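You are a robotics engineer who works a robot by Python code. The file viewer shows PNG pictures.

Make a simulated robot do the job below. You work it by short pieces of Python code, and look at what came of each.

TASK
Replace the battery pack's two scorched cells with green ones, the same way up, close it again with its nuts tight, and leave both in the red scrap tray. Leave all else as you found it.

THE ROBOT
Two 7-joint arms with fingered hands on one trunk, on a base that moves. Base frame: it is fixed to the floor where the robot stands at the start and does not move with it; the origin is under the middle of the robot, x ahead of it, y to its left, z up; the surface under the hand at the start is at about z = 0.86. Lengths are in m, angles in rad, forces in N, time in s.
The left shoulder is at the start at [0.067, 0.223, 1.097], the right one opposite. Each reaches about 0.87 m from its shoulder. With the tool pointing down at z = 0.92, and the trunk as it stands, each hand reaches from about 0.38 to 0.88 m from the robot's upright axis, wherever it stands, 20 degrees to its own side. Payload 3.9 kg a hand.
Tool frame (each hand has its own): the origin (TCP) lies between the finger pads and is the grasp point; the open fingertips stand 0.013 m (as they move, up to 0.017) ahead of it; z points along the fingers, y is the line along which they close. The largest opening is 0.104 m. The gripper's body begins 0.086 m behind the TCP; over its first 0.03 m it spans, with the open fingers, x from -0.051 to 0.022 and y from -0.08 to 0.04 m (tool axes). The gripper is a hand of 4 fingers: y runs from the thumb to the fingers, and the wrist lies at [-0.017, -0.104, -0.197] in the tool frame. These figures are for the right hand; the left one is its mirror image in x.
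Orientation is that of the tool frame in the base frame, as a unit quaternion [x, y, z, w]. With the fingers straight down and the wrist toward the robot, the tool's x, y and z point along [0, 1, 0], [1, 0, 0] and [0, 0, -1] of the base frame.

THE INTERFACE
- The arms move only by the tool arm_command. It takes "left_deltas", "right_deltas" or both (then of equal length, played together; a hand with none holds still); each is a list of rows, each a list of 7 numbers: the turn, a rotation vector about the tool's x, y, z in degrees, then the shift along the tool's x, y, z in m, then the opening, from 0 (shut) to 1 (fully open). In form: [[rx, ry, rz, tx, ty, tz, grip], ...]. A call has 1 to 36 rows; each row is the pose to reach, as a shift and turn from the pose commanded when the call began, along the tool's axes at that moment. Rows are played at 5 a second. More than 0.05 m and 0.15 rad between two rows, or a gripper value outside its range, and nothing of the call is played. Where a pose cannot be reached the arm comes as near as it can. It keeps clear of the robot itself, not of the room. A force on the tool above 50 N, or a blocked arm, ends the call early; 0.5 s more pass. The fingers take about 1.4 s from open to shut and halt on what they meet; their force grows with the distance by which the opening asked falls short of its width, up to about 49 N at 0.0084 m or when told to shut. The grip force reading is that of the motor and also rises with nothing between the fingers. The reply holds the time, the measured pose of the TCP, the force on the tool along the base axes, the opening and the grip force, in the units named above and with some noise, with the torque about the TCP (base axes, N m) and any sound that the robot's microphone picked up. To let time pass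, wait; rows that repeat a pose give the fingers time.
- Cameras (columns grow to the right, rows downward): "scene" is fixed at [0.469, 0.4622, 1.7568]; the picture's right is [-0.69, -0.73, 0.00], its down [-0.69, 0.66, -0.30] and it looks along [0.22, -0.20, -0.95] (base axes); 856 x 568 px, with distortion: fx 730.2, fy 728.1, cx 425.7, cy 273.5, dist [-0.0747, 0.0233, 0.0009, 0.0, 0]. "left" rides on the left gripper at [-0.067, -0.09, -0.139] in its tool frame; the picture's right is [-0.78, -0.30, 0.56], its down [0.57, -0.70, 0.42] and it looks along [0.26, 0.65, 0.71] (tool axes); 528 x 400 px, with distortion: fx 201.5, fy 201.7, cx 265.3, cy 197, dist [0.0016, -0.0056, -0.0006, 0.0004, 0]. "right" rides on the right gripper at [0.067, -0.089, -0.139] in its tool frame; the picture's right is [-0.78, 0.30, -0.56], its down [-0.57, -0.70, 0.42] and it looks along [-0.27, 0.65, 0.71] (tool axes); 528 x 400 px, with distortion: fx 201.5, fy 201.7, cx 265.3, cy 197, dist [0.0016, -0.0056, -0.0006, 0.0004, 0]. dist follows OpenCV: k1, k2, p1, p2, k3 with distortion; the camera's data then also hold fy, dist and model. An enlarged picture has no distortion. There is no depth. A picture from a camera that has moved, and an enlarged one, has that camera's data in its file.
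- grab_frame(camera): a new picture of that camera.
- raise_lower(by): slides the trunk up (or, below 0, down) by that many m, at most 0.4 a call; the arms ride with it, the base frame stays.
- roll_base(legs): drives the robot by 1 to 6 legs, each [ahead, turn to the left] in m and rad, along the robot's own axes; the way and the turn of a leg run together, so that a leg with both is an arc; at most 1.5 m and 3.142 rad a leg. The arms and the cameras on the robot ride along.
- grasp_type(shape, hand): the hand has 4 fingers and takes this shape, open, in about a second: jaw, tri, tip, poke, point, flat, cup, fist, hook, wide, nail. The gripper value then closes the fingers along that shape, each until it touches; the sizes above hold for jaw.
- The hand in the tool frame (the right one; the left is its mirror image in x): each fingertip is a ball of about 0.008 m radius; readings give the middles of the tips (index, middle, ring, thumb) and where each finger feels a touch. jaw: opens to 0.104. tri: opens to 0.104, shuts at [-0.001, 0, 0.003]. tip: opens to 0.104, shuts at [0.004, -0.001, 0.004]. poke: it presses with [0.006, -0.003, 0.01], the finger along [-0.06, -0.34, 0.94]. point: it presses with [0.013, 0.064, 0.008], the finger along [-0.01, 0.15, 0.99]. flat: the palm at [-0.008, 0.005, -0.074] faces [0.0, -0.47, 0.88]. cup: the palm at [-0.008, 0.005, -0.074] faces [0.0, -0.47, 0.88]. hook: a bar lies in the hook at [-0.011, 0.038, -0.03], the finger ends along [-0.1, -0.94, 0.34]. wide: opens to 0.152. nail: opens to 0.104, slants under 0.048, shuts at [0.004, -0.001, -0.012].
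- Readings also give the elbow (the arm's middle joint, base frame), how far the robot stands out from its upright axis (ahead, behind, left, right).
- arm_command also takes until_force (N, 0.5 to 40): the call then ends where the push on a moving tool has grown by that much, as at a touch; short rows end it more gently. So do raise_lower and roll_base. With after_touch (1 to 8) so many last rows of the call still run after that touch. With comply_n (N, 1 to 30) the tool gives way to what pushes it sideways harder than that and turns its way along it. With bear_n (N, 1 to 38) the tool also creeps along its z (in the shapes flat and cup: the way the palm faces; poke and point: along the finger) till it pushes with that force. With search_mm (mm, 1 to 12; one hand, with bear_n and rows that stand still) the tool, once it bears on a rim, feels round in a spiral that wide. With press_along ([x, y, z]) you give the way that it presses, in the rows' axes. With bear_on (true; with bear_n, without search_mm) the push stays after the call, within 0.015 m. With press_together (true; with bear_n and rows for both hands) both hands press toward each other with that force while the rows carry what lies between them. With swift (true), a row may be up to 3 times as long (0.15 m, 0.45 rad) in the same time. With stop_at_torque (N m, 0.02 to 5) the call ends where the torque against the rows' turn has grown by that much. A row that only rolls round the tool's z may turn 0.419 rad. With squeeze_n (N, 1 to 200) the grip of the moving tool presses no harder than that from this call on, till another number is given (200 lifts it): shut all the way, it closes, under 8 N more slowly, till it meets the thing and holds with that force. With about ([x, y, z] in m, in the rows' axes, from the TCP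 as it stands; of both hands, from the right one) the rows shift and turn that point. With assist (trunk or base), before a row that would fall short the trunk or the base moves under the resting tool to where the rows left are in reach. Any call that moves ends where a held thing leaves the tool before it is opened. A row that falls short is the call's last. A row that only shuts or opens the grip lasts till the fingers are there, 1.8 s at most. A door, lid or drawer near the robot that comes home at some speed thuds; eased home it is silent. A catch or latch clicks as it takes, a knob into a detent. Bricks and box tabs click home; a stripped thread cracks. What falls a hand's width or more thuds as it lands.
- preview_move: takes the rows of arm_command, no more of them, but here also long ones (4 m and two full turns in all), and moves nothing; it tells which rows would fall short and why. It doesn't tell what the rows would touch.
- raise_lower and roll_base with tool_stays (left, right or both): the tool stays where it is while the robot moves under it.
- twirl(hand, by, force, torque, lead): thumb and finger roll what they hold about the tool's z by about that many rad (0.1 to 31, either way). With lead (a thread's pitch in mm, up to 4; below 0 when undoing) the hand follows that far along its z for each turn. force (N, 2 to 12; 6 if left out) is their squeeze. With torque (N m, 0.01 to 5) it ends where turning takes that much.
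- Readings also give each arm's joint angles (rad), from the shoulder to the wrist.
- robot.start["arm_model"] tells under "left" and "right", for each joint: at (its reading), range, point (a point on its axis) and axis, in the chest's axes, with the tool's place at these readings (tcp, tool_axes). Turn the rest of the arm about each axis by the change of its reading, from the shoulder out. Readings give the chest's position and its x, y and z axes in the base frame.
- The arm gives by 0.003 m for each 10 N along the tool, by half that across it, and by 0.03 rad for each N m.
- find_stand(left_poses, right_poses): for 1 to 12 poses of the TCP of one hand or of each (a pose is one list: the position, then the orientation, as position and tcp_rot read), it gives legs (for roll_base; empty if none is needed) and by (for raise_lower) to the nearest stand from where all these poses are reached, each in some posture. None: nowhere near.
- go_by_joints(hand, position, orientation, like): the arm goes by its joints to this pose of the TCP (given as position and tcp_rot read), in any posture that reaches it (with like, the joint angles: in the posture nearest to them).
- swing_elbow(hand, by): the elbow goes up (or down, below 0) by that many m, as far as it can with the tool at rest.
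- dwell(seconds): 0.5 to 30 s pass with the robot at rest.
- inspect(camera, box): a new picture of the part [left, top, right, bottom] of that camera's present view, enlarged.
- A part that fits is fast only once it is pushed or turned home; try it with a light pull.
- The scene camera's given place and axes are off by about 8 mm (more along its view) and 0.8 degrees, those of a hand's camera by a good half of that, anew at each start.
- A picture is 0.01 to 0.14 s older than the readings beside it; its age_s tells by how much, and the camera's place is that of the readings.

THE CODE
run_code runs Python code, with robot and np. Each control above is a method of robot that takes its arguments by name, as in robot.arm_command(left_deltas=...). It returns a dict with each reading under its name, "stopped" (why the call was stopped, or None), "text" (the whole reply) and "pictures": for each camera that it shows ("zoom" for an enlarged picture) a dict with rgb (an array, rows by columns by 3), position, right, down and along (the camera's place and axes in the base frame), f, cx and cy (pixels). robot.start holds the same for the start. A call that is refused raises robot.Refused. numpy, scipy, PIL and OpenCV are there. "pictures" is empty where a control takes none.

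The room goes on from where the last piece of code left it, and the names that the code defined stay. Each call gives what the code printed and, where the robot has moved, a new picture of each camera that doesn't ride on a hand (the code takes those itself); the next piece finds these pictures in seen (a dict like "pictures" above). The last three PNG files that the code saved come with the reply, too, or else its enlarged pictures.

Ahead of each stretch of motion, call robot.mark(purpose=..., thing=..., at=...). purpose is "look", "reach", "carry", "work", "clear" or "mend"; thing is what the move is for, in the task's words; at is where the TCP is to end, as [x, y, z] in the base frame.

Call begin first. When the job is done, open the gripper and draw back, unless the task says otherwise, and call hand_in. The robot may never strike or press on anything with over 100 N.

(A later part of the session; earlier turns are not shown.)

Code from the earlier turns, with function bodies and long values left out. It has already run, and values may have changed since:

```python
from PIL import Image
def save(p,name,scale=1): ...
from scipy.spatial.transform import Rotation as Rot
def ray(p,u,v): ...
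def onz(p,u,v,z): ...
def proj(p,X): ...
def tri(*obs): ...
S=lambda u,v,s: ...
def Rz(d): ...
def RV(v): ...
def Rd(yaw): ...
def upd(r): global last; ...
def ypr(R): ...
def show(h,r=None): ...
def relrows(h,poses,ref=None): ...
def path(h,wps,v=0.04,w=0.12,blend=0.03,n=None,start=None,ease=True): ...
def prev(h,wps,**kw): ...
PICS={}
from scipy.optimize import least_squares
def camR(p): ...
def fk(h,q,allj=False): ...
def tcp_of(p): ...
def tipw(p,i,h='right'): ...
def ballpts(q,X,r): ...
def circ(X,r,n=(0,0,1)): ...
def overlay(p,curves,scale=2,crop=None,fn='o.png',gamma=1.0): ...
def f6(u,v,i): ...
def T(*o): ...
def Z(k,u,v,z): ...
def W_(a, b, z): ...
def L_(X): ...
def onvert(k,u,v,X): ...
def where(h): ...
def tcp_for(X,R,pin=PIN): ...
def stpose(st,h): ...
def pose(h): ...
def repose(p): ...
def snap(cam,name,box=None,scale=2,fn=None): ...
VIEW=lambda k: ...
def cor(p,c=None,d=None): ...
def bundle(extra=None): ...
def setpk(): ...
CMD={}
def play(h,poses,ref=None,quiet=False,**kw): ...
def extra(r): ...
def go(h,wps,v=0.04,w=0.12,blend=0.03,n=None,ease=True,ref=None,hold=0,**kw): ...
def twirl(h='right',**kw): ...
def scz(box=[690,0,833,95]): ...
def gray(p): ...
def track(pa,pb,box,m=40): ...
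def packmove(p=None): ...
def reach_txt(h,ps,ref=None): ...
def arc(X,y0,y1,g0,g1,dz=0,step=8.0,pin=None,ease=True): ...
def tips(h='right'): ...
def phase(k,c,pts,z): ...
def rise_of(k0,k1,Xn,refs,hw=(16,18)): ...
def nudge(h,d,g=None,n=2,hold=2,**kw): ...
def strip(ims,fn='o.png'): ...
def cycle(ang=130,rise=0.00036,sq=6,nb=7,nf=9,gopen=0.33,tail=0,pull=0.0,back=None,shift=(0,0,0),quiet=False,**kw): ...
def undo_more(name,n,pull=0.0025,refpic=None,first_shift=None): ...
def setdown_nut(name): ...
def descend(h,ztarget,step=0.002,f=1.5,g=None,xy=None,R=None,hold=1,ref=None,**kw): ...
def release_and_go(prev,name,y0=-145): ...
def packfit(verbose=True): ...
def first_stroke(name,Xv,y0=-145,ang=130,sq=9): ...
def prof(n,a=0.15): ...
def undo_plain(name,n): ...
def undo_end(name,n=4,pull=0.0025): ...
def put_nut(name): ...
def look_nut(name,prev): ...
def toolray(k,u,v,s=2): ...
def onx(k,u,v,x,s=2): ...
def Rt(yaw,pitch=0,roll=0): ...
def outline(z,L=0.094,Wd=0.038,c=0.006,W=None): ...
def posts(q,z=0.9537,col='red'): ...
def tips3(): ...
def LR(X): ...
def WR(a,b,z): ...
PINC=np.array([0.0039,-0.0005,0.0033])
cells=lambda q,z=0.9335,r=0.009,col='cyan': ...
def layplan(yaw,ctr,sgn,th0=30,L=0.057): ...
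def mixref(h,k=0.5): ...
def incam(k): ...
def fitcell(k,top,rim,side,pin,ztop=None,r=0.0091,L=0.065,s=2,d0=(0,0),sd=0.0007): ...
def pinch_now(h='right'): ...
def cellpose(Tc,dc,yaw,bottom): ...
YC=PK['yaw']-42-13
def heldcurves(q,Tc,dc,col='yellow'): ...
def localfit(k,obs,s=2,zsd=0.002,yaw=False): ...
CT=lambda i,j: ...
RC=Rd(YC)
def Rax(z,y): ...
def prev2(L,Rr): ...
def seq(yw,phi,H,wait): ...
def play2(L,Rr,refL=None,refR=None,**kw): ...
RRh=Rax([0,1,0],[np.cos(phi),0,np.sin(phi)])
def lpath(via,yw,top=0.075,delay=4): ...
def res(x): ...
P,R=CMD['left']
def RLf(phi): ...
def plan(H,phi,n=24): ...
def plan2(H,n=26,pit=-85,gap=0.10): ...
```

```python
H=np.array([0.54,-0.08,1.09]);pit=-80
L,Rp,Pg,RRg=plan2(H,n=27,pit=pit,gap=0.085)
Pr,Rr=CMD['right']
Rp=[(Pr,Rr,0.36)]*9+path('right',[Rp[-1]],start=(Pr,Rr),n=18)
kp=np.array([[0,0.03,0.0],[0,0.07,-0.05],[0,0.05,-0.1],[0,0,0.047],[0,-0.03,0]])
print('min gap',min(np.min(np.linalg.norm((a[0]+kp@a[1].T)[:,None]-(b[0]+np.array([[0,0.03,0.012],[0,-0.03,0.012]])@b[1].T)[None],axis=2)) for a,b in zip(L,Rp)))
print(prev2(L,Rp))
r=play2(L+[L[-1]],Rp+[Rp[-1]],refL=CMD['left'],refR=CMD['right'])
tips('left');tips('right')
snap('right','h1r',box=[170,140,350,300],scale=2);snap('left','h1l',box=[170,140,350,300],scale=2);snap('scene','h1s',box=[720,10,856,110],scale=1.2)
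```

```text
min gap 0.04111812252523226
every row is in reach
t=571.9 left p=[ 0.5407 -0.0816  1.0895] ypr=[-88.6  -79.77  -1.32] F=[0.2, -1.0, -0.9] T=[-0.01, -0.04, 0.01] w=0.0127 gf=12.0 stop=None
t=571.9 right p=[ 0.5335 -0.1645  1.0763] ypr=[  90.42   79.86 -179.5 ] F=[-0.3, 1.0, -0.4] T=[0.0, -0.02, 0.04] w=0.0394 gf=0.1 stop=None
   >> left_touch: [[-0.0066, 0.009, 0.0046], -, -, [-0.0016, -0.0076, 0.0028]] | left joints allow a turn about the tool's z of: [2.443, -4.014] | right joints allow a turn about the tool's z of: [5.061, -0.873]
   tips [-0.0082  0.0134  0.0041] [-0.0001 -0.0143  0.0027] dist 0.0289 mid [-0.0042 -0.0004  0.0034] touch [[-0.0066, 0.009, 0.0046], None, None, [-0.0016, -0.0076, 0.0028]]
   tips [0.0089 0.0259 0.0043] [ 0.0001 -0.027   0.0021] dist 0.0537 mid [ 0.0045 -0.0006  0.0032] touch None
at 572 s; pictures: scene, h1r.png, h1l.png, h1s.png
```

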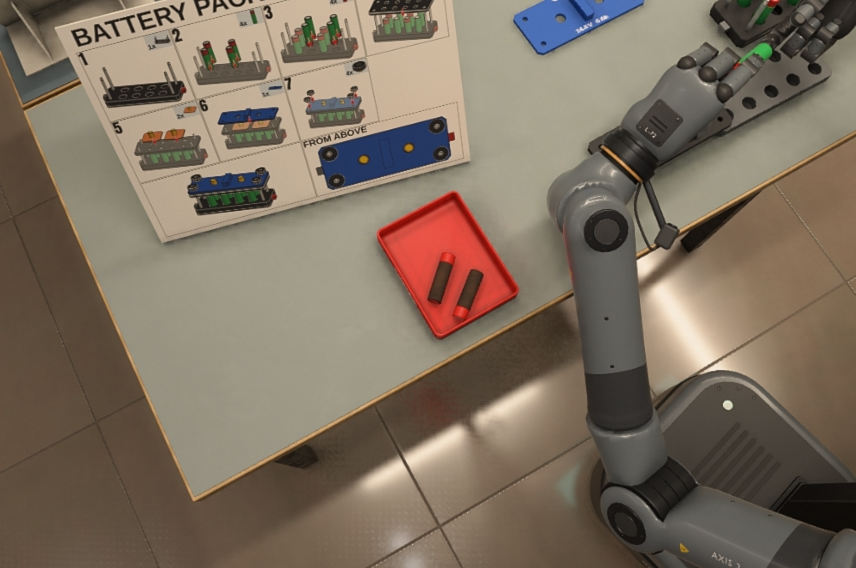

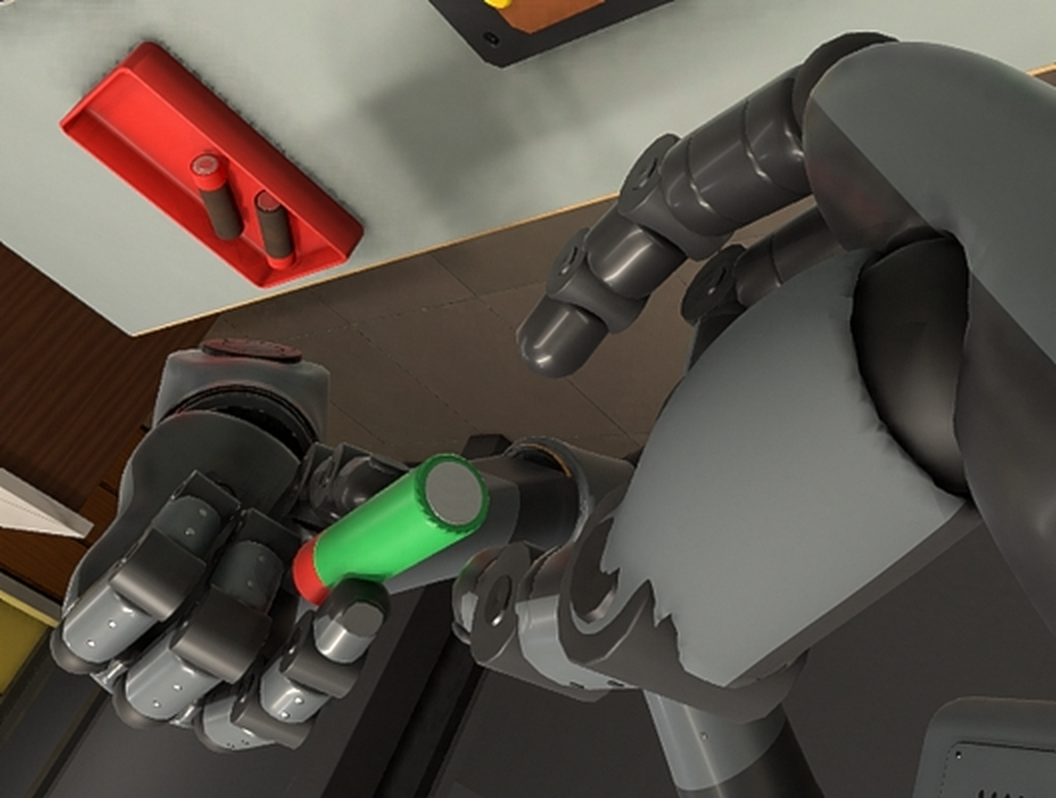

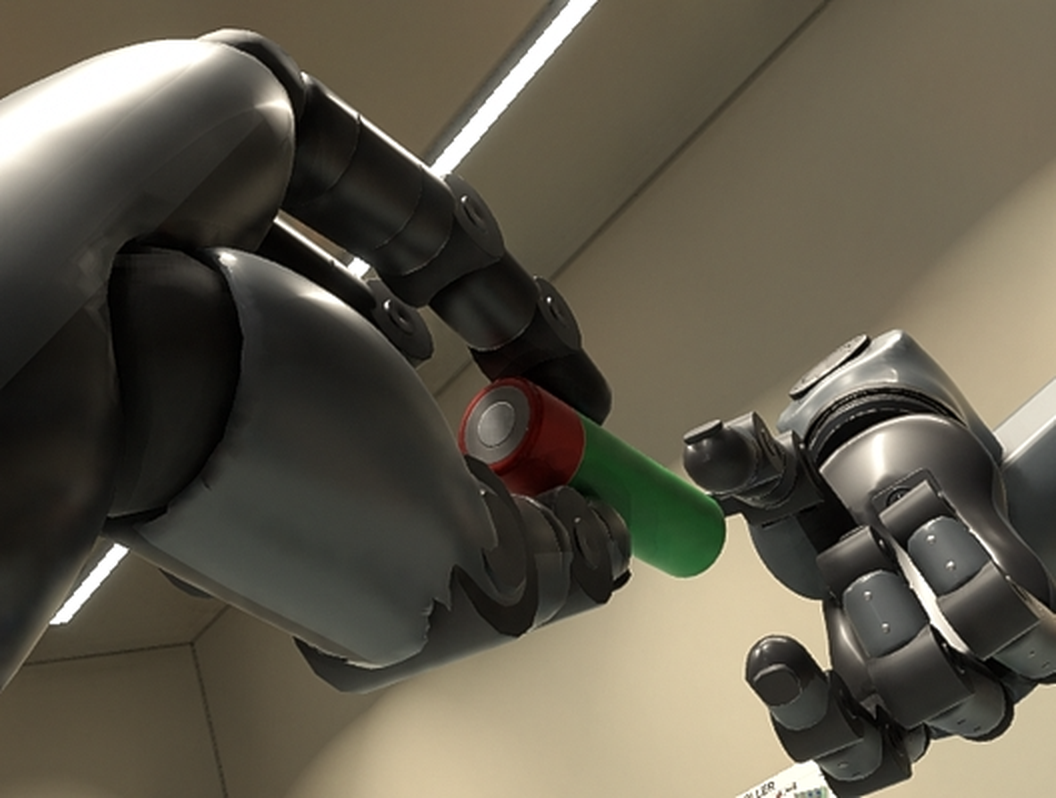

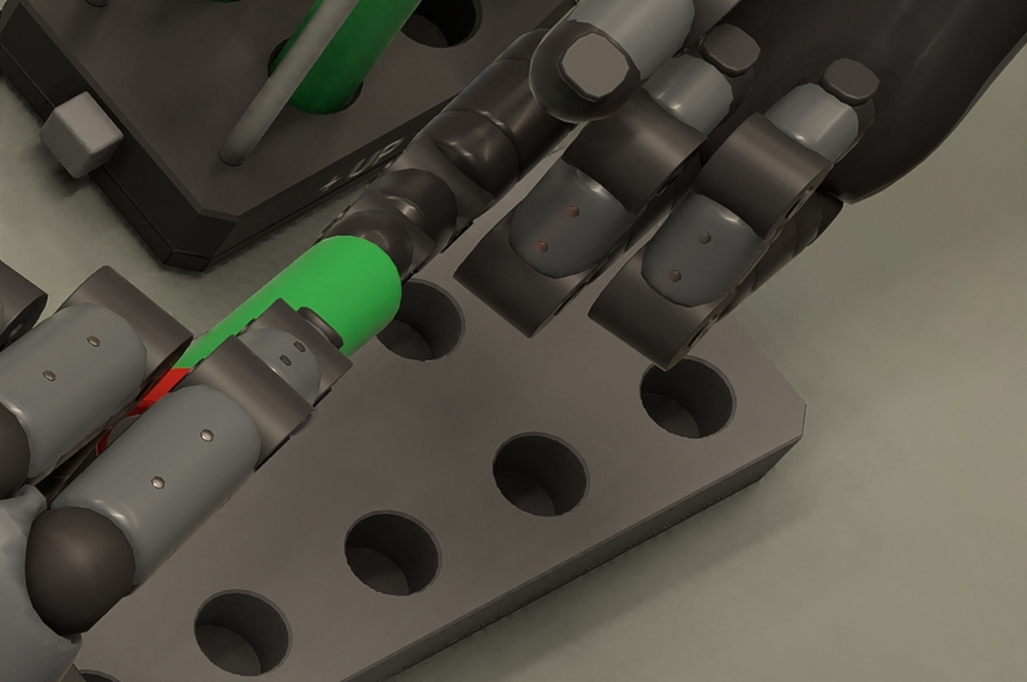

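```python
def celljoint(obs,T0,d0,extra=None,r=0.0091,L=0.065):
    a=np.cross(d0,[0,0,1.]);a/=np.linalg.norm(a);b=np.cross(d0,a)
    def un(x): d=d0+x[3]*a+x[4]*b; return x[:3],d/np.linalg.norm(d)
    def res(x):
        T_,d=un(x);out=[]
        for k,kind,u,v in obs:
            left=PICS[k]['cam']=='left'
            q=cor(k,d=np.r_[x[5:8],0,0,0] if left else None);o=q['position']
            if kind in('p','m'): out+=list((proj(q,T_+(d*L if kind=='m' else 0))[0]-S(u,v,2))/q['f']/0.0015)
            elif kind in('prim','mrim'):
                _,dd=ray(q,*S(u,v,2));B=T_+d*(L-0.0006 if kind=='mrim' else 0.001);X=o+dd*((B-o)@d)/(dd@d);out.append((np.linalg.norm(X-B)-r+0.0001)/0.0004)
            else:
                _,dd=ray(q,*S(u,v,2));n=np.cross(dd,d);n/=np.linalg.norm(n);out.append((abs((T_-o)@n)-r)/0.0003)
        out+=list(x[5:8]/0.0015)
        if extra is not None:
            e=extra+x[5:8]-T_;e=e-(e@d)*d;out+=list(e/0.0008)
        return np.array(out)
    s=least_squares(res,np.r_[T0,0,0,0,0,0],x_scale=1e-3);print(np.round(s.fun,1),'left offset',np.round(s.x[5:8]*1000,2));return (*un(s.x),s.x[5:8])
Pl,Rl=pose('left');Pr,Rr=pose('right')
obs=[('h1l','p',496,425),('h1l','mrim',726,530),('h1l','mrim',715,561),('h1l','mrim',690,577),('h1l','s',650,459),('h1l','s',650,566),
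('h1r','m',452,494),('h1r','prim',293,568),('h1r','prim',300,592),('h1r','s',370,499),('h1r','s',425,561)]
Tp,dc,offL=celljoint(obs,Pl+Rl@[-0.004,0,-0.018],Rl[:,2],extra=Pl+Rl@pinch_now('left'))
print('plus end',Tp,'dir',dc,'minus end',Tp+dc*0.065,'in left',Rl.T@(Tp-Pl-offL),Rl.T@dc,'in right',Rr.T@(Tp+dc*0.065-Pr),Rr.T@dc)
ims=[]
for k in('h1r','h1l'):
    q=cor(k,d=np.r_[offL,0,0,0] if k=='h1l' else None)
    ims.append(overlay(q,[(q,circ(Tp+dc*l,0.0091,dc),'yellow') for l in(0,0.065)],crop=[120,150,400,350],fn=None,scale=2.5))
im=Image.new('RGB',(1400,500));[im.paste(i,(700*n,0)) for n,i in enumerate(ims)];im.save('h1o.png')
```

```text
[ 0.2 -0.4  0.2 -0.  -0.1 -0.1  0.4  0.3  0.5  0.3 -0.2  0.2  1.1 -0.3 -0.1  1.3 -1.9 -0.2  0.9] left offset [-0.52 -0.14  1.96]
plus end [ 0.5378 -0.0641  1.0952] dir [-0.0102 -0.9731 -0.2303] minus end [ 0.5371 -0.1274  1.0803] in left [-0.0024  0.0006 -0.018 ] [-0.0116 -0.0537  0.9985] in right [0.0035 0.0026 0.0373] [-0.0079  0.0555 -0.9984]
at 572 s; pictures: h1o.png
```

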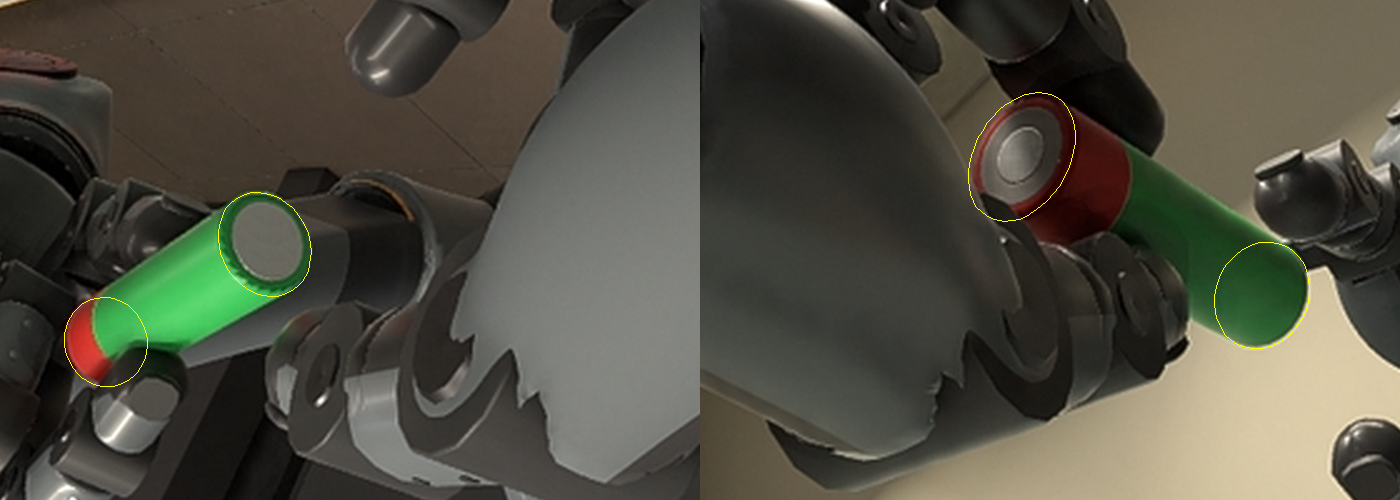

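```python
Rg=Rax(-dc,Rr[:,1]); Pg=tcp_for(Tp+dc*(0.065-0.012),Rg,PINC)
robot.mark(purpose='reach',thing='green cell',at=[float(x) for x in Pg])
ps=path('right',[(Pg-Rg[:,2]*0.025,Rg,0.34),(Pg,Rg,0.32)],v=0.014,blend=0.01)
ps+=[ps[-1]]
print(len(ps),reach_txt('right',ps) if 'reach_txt' in globals() else '')
r=play('right',ps);tips('right');show('left')
snap('right','h2r',box=[170,140,350,300],scale=2);snap('left','h2l',box=[170,140,350,300],scale=2)
```

```text
6 every row is in reach
t=573.2 right p=[ 0.5317 -0.1192  1.0792] ypr=[  90.78   76.92 -178.65] F=[-0.8, 0.1, -1.0] T=[0.03, -0.02, 0.0] w=0.0341 gf=0.1 stop=None
   >> left_touch: [[-0.0062, 0.0093, 0.0036], -, -, [-0.0008, -0.0077, 0.003]] | right joints allow a turn about the tool's z of: [5.061, -1.745]
   tips [0.0099 0.0243 0.0034] [ 0.0006 -0.026   0.0027] dist 0.0512 mid [ 0.0053 -0.0009  0.003 ] touch None
t=573.2 left p=[ 0.5408 -0.0813  1.0896] ypr=[-89.5  -79.77  -0.41] F=[-0.2, 0.4, -0.4] T=[-0.01, 0.02, 0.02] w=0.0128 gf=11.6 stop=None
at 573 s; pictures: scene, h2r.png, h2l.png
```

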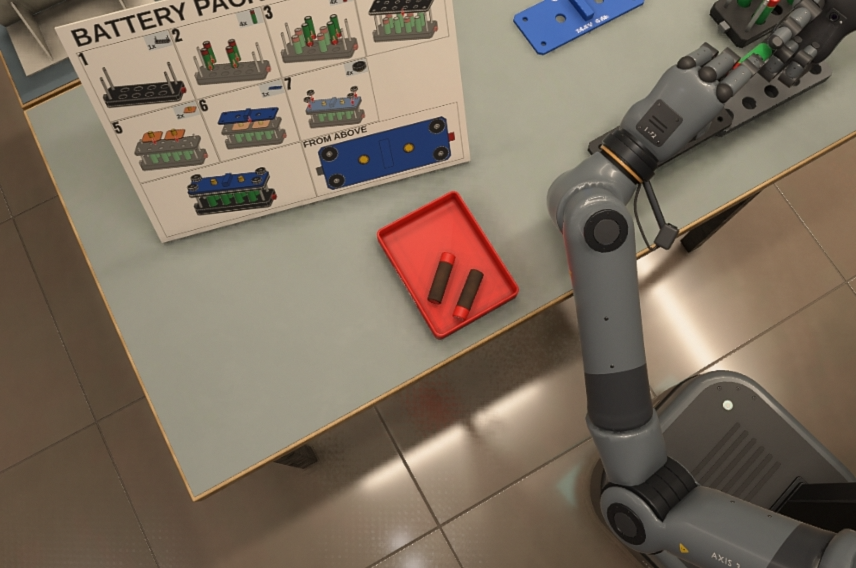

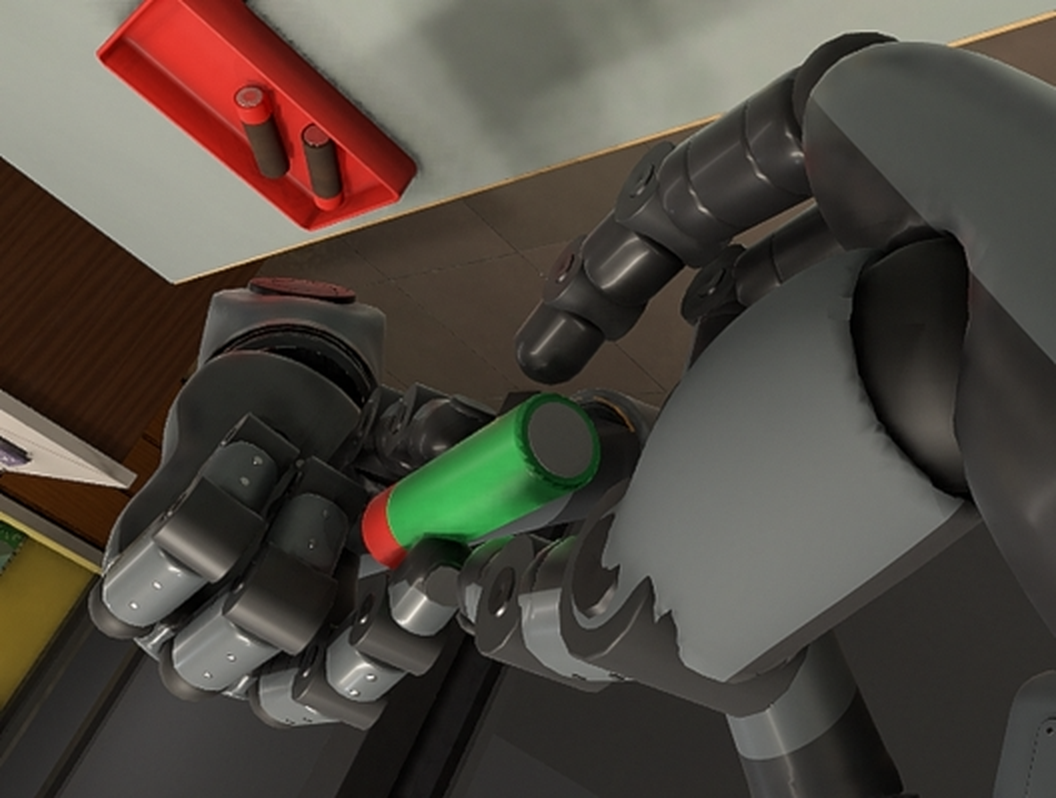

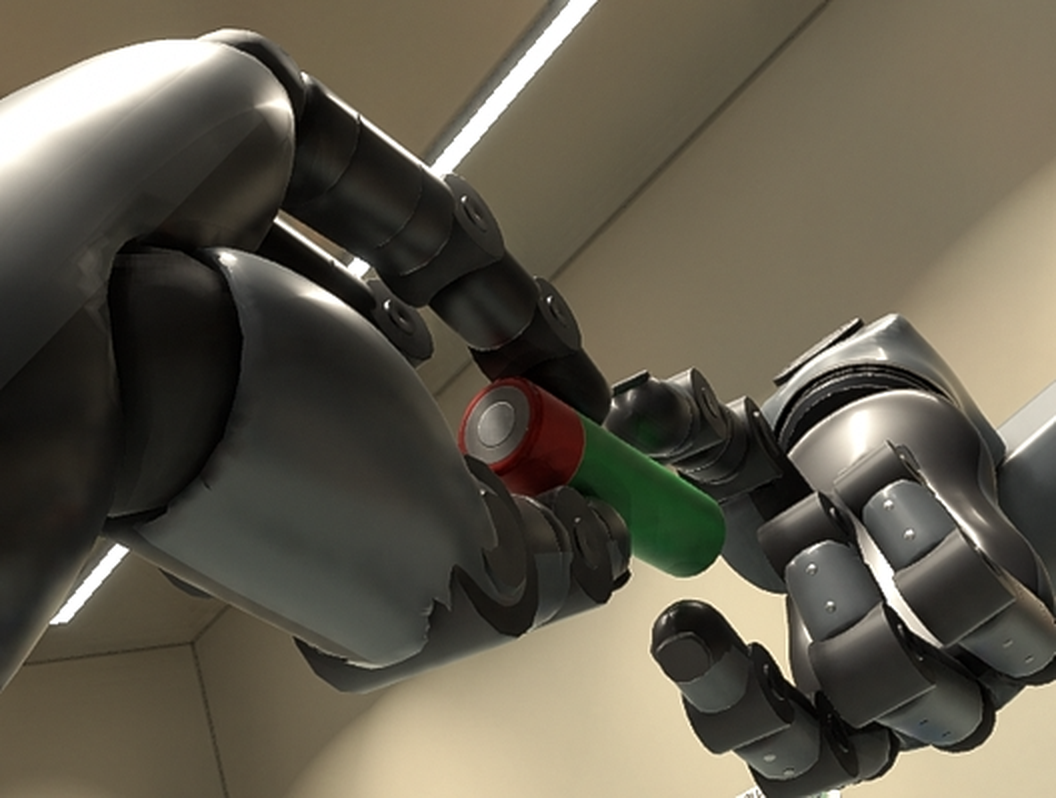

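```python
Pl,Rl=pose('left');Pr,Rr=pose('right')
obs=[('h2l','p',496,425),('h2l','mrim',725,530),('h2l','mrim',714,561),('h2l','mrim',689,577),('h2l','s',650,459),('h2l','s',650,566),
('h2r','m',560,441),('h2r','prim',362,522),('h2r','prim',370,551),('h2r','s',450,447),('h2r','s',510,521)]
Tp,dc,offL=celljoint(obs,Tp,dc)
M_=Tp+dc*0.065
print('in left',Rl.T@(Tp-Pl-offL),Rl.T@dc,'minus in right',Rr.T@(M_-Pr),Rr.T@dc)
ims=[]
for k in('h2r','h2l'):
    q=cor(k,d=np.r_[offL,0,0,0] if k=='h2l' else None);qr=cor('h2r')
    ims.append(overlay(q,[(q,circ(Tp+dc*l,0.0091,dc),'yellow') for l in(0,0.065)]+[(q,ballpts(q,tipw(qr,i),0.008),'cyan') for i in(0,3)],crop=[120,140,400,360],fn=None,scale=2.5,gamma=0.7))
im=Image.new('RGB',(1400,550));[im.paste(i,(700*n,0)) for n,i in enumerate(ims)];im.save('h2o.png')
print(CMD['right'][0],Pr)
```

```text
[-0.2  0.3 -0.1 -0.1  0.1  0.1  0.6 -0.5 -0.7  0.1 -0.1  0.5 -0.2 -0.7 -0.3  0. ] left offset [-1.   -0.5   0.03]
in left [-0.002   0.0008 -0.0176] [-0.0147 -0.0519  0.9985] minus in right [ 0.0053 -0.0015 -0.0085] [-0.0026  0.0016 -1.    ]
[ 0.5333 -0.1187  1.0818] [ 0.5317 -0.1192  1.0792]
at 573 s; pictures: h2o.png
```

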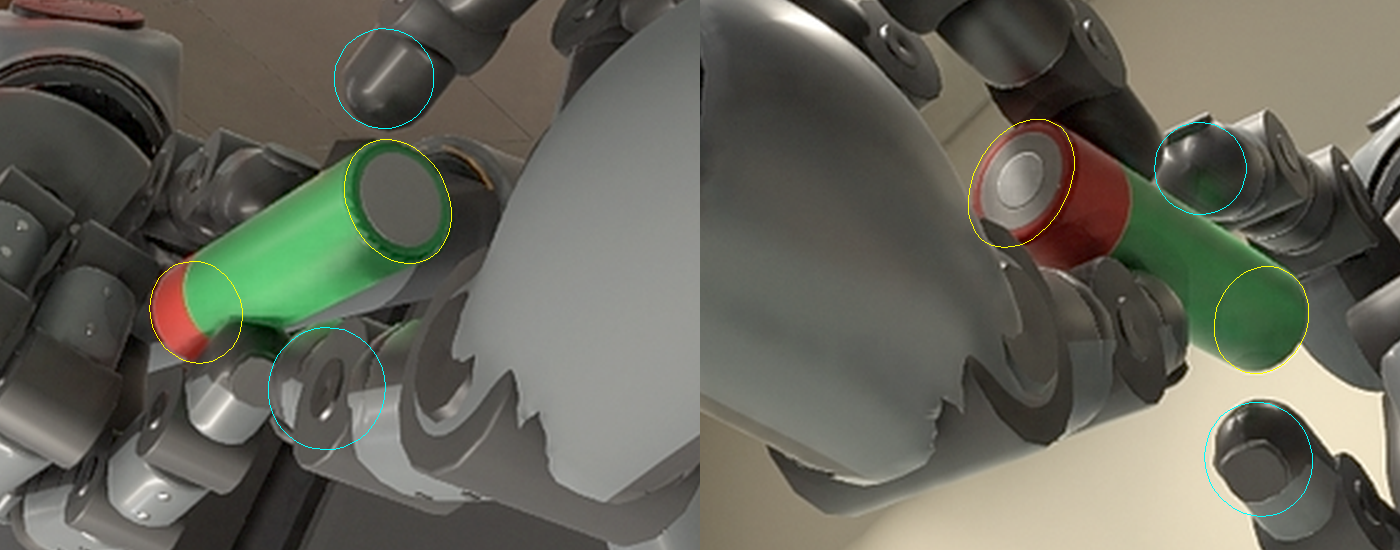

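```python
P,R=CMD['right'];P2=P+R@np.array([0.001,-0.0007,0])
r=play('right',[(P2,R,0.26),(P2,R,0.0),(P2,R,0.0),(P2,R,0.0)],ref=(P,R),squeeze_n=13);tips('right');show('left');tips('left')
snap('right','h3r',box=[170,140,350,300],scale=2);snap('left','h3l',box=[170,140,350,300],scale=2)
```

```text
t=575.4 right p=[ 0.5333 -0.1202  1.0822] ypr=[  90.39   76.93 -178.96] F=[0.3, 0.2, -0.1] T=[-0.03, -0.03, -0.01] w=0.0127 gf=5.8 stop=None
   >> left_mean force: [0.04, -0.59, 0.5] | left_touch: [[-0.0054, 0.0089, 0.0041], -, -, [-0.0014, -0.0081, 0.0031]] | right_mean force: [0.32, 0.13, 0.07] | right_touch: [[0.0056, 0.0078, 0.0039], -, -, [0.0015, -0.0099, 0.0034]] | right joints allow a turn about the tool's z of: [5.061, -1.745]
   tips [0.0079 0.0132 0.0047] [ 0.0002 -0.0163  0.0029] dist 0.0305 mid [ 0.0041 -0.0015  0.0038] touch [[0.0056, 0.0078, 0.0039], None, None, [0.0015, -0.0099, 0.0034]]
t=575.4 left p=[ 0.5406 -0.0815  1.0898] ypr=[-89.5  -79.77  -0.41] F=[0.0, -0.3, 0.1] T=[-0.01, 0.04, 0.02] w=0.0132 gf=11.8 stop=None
   tips [-0.0082  0.0134  0.0041] [-0.0001 -0.0143  0.0027] dist 0.0289 mid [-0.0042 -0.0004  0.0034] touch [[-0.0054, 0.0089, 0.0041], None, None, [-0.0014, -0.0081, 0.0031]]
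at 575 s; pictures: scene, h3r.png, h3l.png
```

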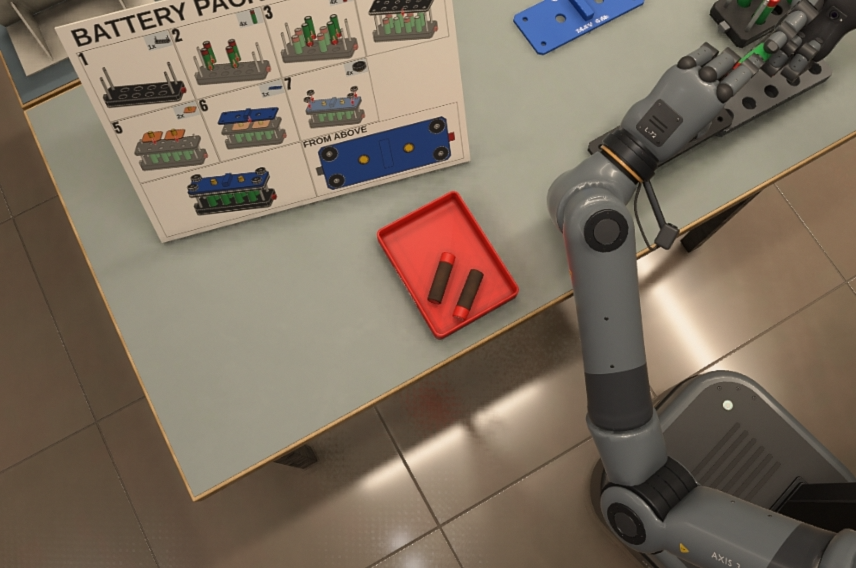

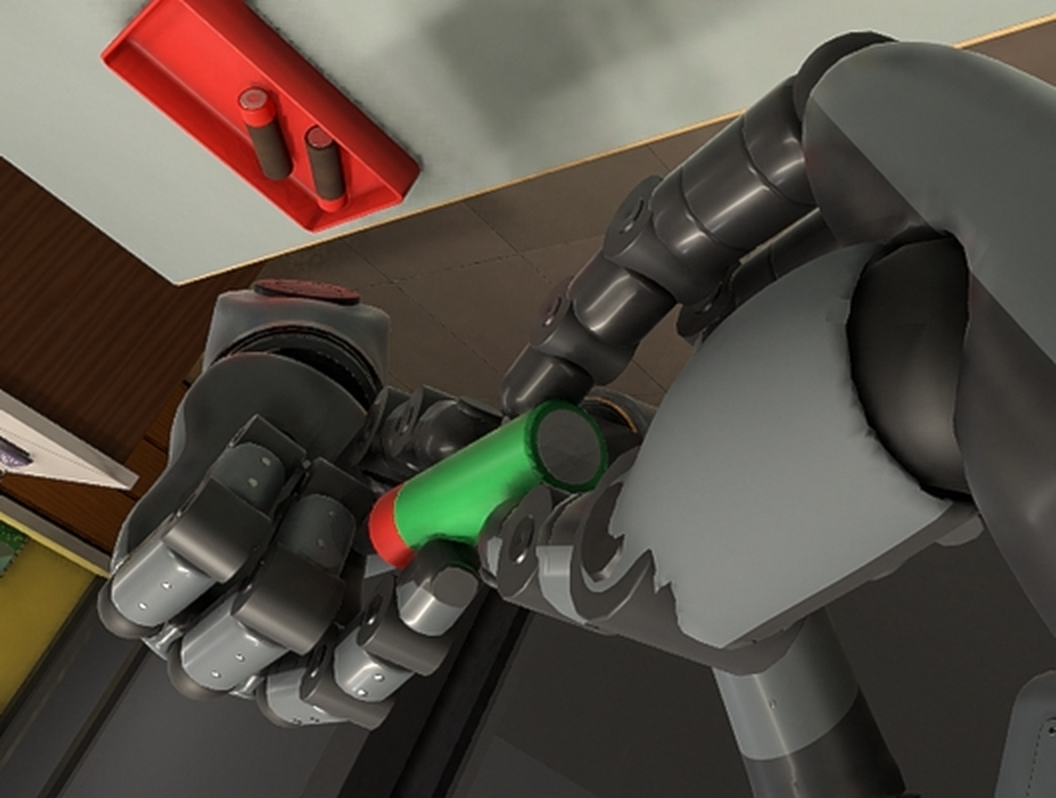

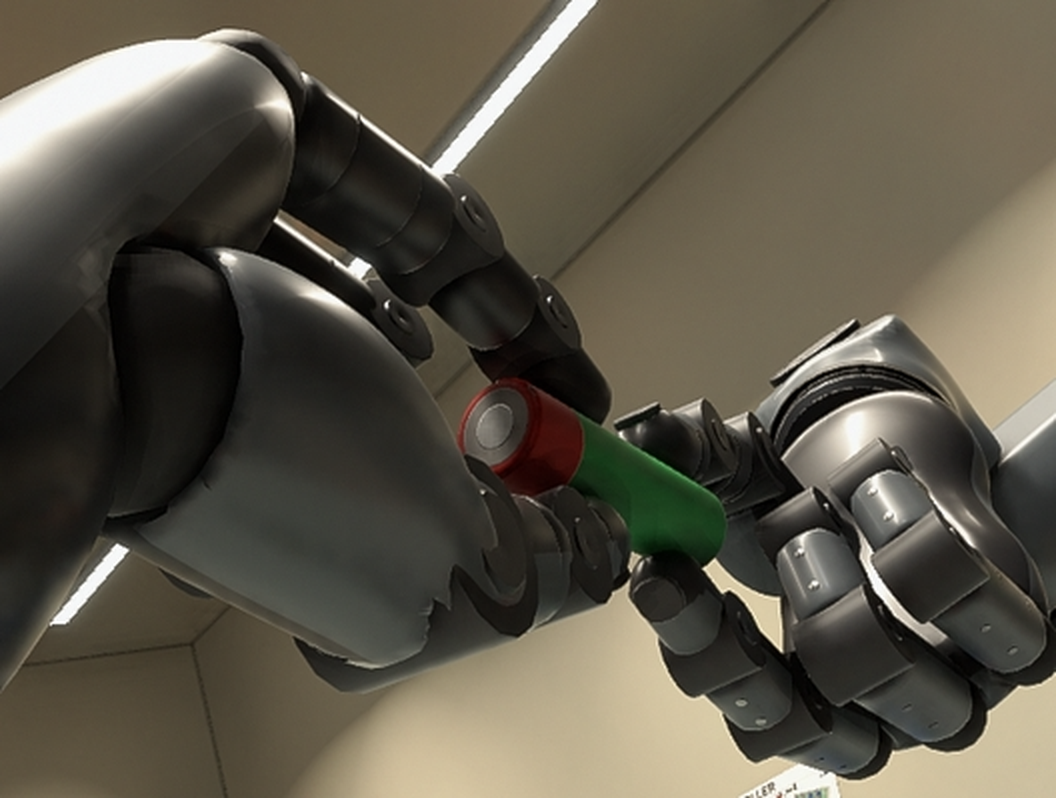

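```python
P,R=CMD['left']
robot.mark(purpose='clear',thing='green cell',at=[float(x) for x in P-R[:,2]*0.05])
ps=[(P,R,0.0),(P,R,0.3)]+[(P-R[:,2]*d,R,0.36) for d in(0.006,0.018,0.034,0.05)]
r=play('left',ps,ref=(P,R));show('right');tips('right')
snap('right','h4r',box=[150,185,290,291],scale=2);snap('left','h4l',box=[170,140,350,300],scale=2)
```

```text
t=578.1 left p=[ 0.5399 -0.0305  1.0978] ypr=[-89.01 -79.77  -0.83] F=[0.5, 1.0, 0.6] T=[-0.01, 0.01, -0.01] w=0.0363 gf=0.0 stop=None
   >> right_touch: [[0.006, 0.0084, 0.0043], -, -, [0.0011, -0.0094, 0.0026]] | left joints allow a turn about the tool's z of: [2.443, -4.014]
t=578.1 right p=[ 0.5332 -0.12    1.0824] ypr=[  90.3    76.76 -178.89] F=[0.5, -0.1, 0.0] T=[-0.02, 0.02, 0.01] w=0.0135 gf=5.9 stop=None
   tips [0.0079 0.0132 0.0047] [ 0.0002 -0.0163  0.0029] dist 0.0305 mid [ 0.0041 -0.0015  0.0038] touch [[0.006, 0.0084, 0.0043], None, None, [0.0011, -0.0094, 0.0026]]
at 578 s; pictures: scene, h4r.png, h4l.png
```

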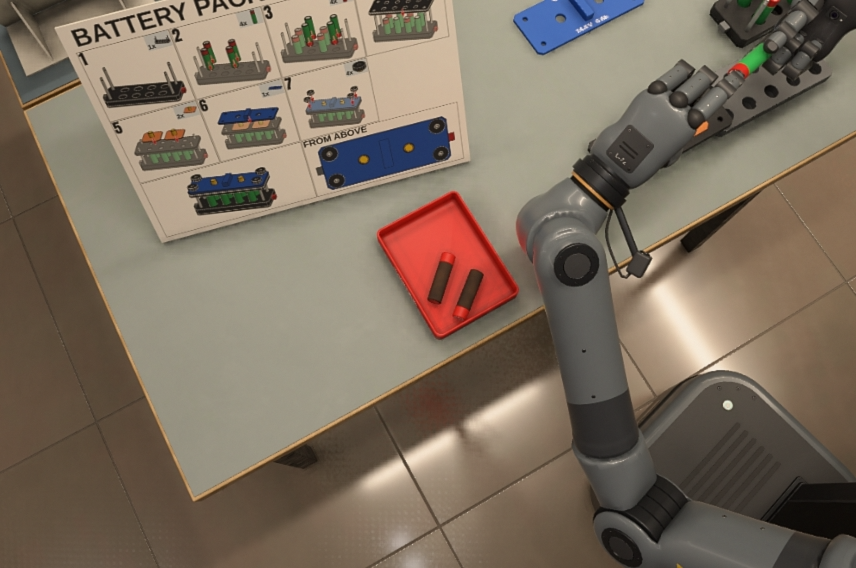

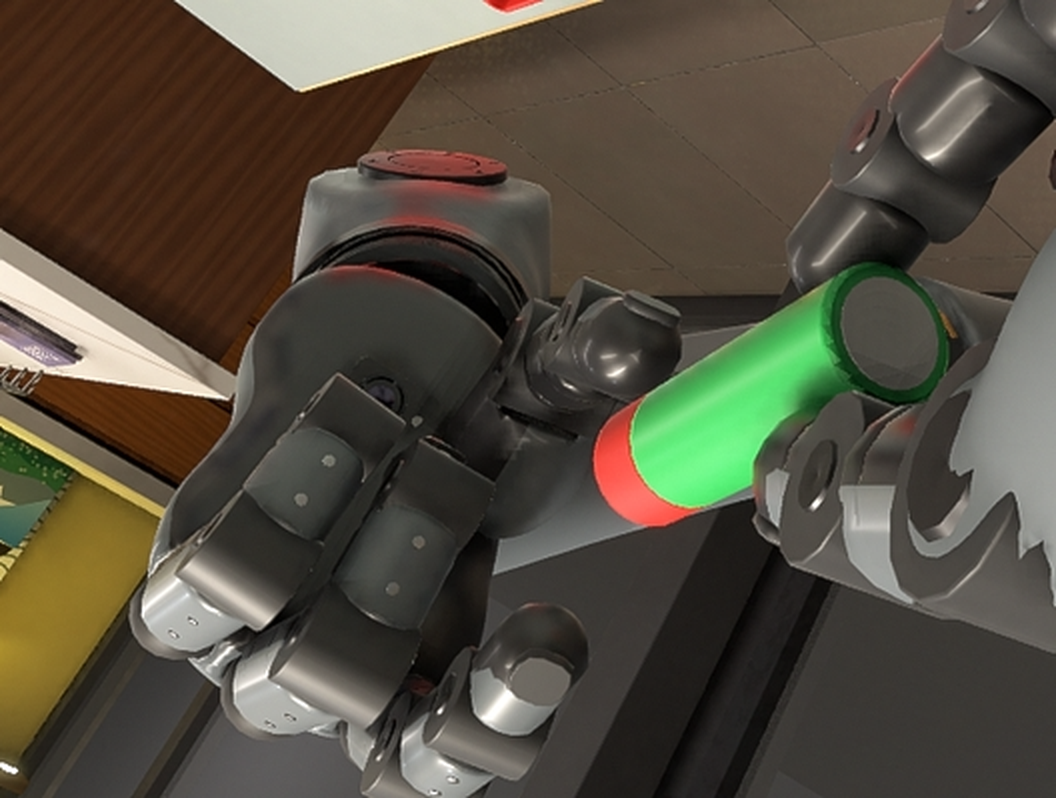

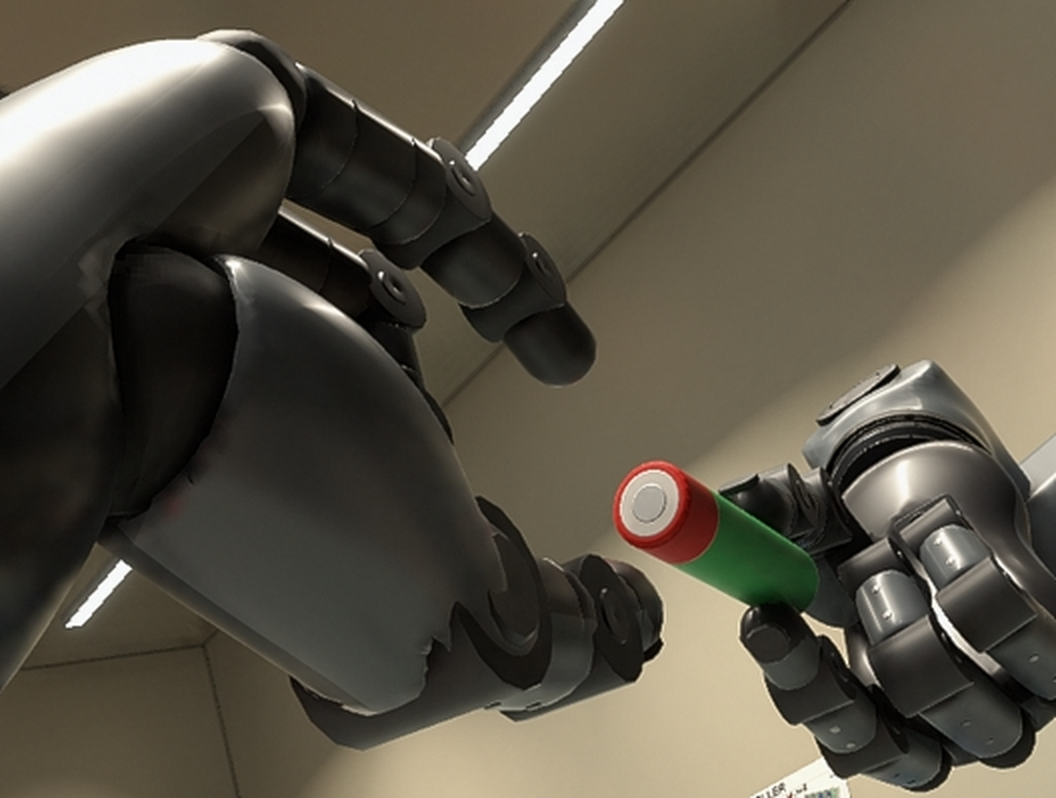

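```python
Tc,dcc=fitcell('h4r',(891,333),[(594,462),(603,497),(630,521),(655,526)],[(720,349),(780,310),(700,511)],pinch_now())
P,R=CMD['right']
pk=CT(2,0).copy(); print(pk)
def over(a,b,z,R=RC): X=W_(a,b,0);X=tcp_for(X,R,PINC);X[2]=z;return X
A1=over(-0.05,-0.045,1.035);A2=over(-0.017,-0.024,0.99);A3=over(-0.017,-0.017,0.955)+[0,0.001,0]
wp=[]
for t in np.linspace(0,1,7)[1:]:
    wp.append((P+(A1-P)*t+[0,0,0.01*np.sin(np.pi*t)],Rt(-90+(YC+90)*t,103.2*(1-t)),0))
wp+=[(A2,RC,0),(A3,RC,0)]
Rp=path('right',wp,v=0.04,w=0.12,blend=0.02,start=(P,R),n=30)
Pl,Rl=CMD['left']
Lp=path('left',[(np.array([0.50,0.07,1.11]),Rt(-70,-55),0.36),(np.array([0.47,0.19,1.09]),Rt(-25,-10),0.36)],start=(Pl,Rl),n=24)
print(prev2(Lp,Rp),max(np.linalg.norm(Rot.from_matrix(a[1].T@b[1]).as_rotvec()) for a,b in zip(Rp,Rp[1:])),max(np.linalg.norm(Rot.from_matrix(a[1].T@b[1]).as_rotvec()) for a,b in zip(Lp,Lp[1:])))
for p_,R_,g in Rp[14:]: print(np.round(L_(p_+R_@[0.004,0,0.0565]),3),end=' ')
```

```text
top [ 0.0034 -0.0014 -0.0088] tilt deg [-0.42  0.12] bottom [ 0.0029 -0.0013  0.0561] res [-0.1 -0.2 -0.1  0.4 -0.1 -0.4 -0.3  0.4  0.2  0.7  0.5  0. ]
[ 0.592  -0.3701  0.934 ]
every row is in reach 0.09041246727035203 0.0870839661424061
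[-0.171 -0.094  1.024] [-0.157 -0.089  1.018] [-0.143 -0.084  1.012] [-0.13  -0.079  1.006] [-0.116 -0.074  1.001] [-0.102 -0.068  0.995] [-0.088 -0.062  0.991] [-0.074 -0.056  0.986] [-0.06  -0.05   0.982] [-0.046 -0.042  0.972] [-0.031 -0.033  0.953] [-0.021 -0.026  0.936] [-0.017 -0.021  0.92 ] [-0.017 -0.019  0.908] [-0.018 -0.017  0.901] [-0.018 -0.017  0.898]
at 578 s; pictures: scene
```

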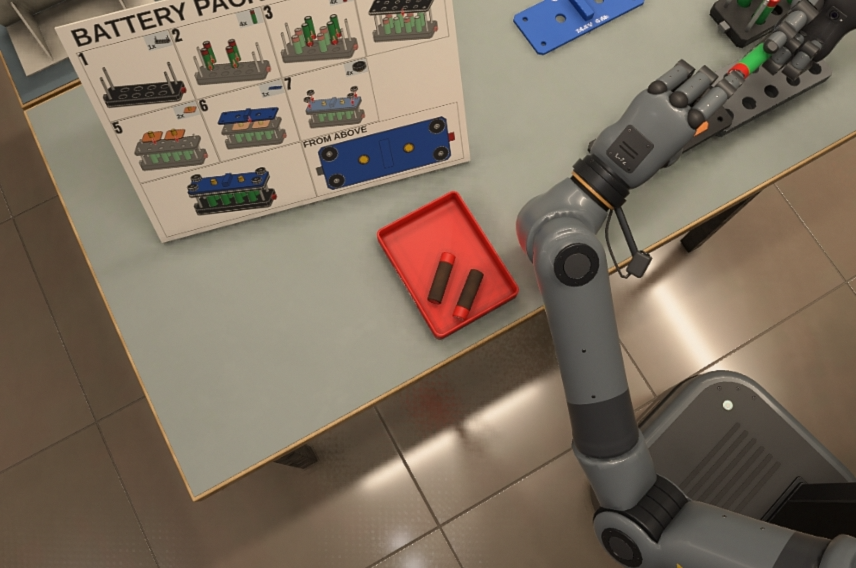

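```python
A3=over(-0.017,-0.017,0.953)+[-0.0002,-0.002,0]
wp[-1]=(A3,RC,0)
Rp=path('right',wp,v=0.04,w=0.12,blend=0.02,start=(P,R),n=30);Rp+=[Rp[-1]]
robot.mark(purpose='carry',thing='green cell',at=[float(A3[0]),float(A3[1]),0.925])
r=play2(Lp,Rp,refL=CMD['left'],refR=CMD['right']);tips()
snap('right','c1',box=[150,185,290,291],scale=None);q=cor('c1')
cur=heldcurves(q,Tc,dcc)+[(q,circ(CT(i,j),0.0091),'cyan') for i in(1,2,3,4) for j in(0,1) if (i,j)!=(2,0)]+[(q,circ(np.r_[CT(i,j)[:2],0.8825],0.0098),'red') for i in(1,2,3,4) for j in(0,1)]
overlay(q,cur,fn='c1o.png',gamma=0.6);overlay(q,[],fn='c1.png',gamma=0.6)
```

```text
t=584.7 left p=[0.471  0.1893 1.0896] ypr=[-24.98 -10.13  -0.33] F=[-0.6, 0.3, 0.3] T=[0.03, 0.01, -0.02] w=0.0363 gf=0.2 stop=None
t=584.7 right p=[ 0.5879 -0.3738  0.9523] ypr=[-67.27  -0.05   0.22] F=[0.4, 0.7, 0.2] T=[0.01, -0.01, 0.01] w=0.0154 gf=5.5 stop=None
   >> right_touch: [[0.0067, 0.0069, 0.0045], -, -, [0.0024, -0.0096, 0.0016]] | left joints allow a turn about the tool's z of: [3.665, -2.094] | right joints allow a turn about the tool's z of: [1.92, -1.222]
   tips [0.0075 0.012  0.0043] [-0.0006 -0.0171  0.0023] dist 0.0303 mid [ 0.0034 -0.0026  0.0033] touch [[0.0067, 0.0069, 0.0045], None, None, [0.0024, -0.0096, 0.0016]]
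at 585 s; pictures: scene, c1o.png, c1.png
```

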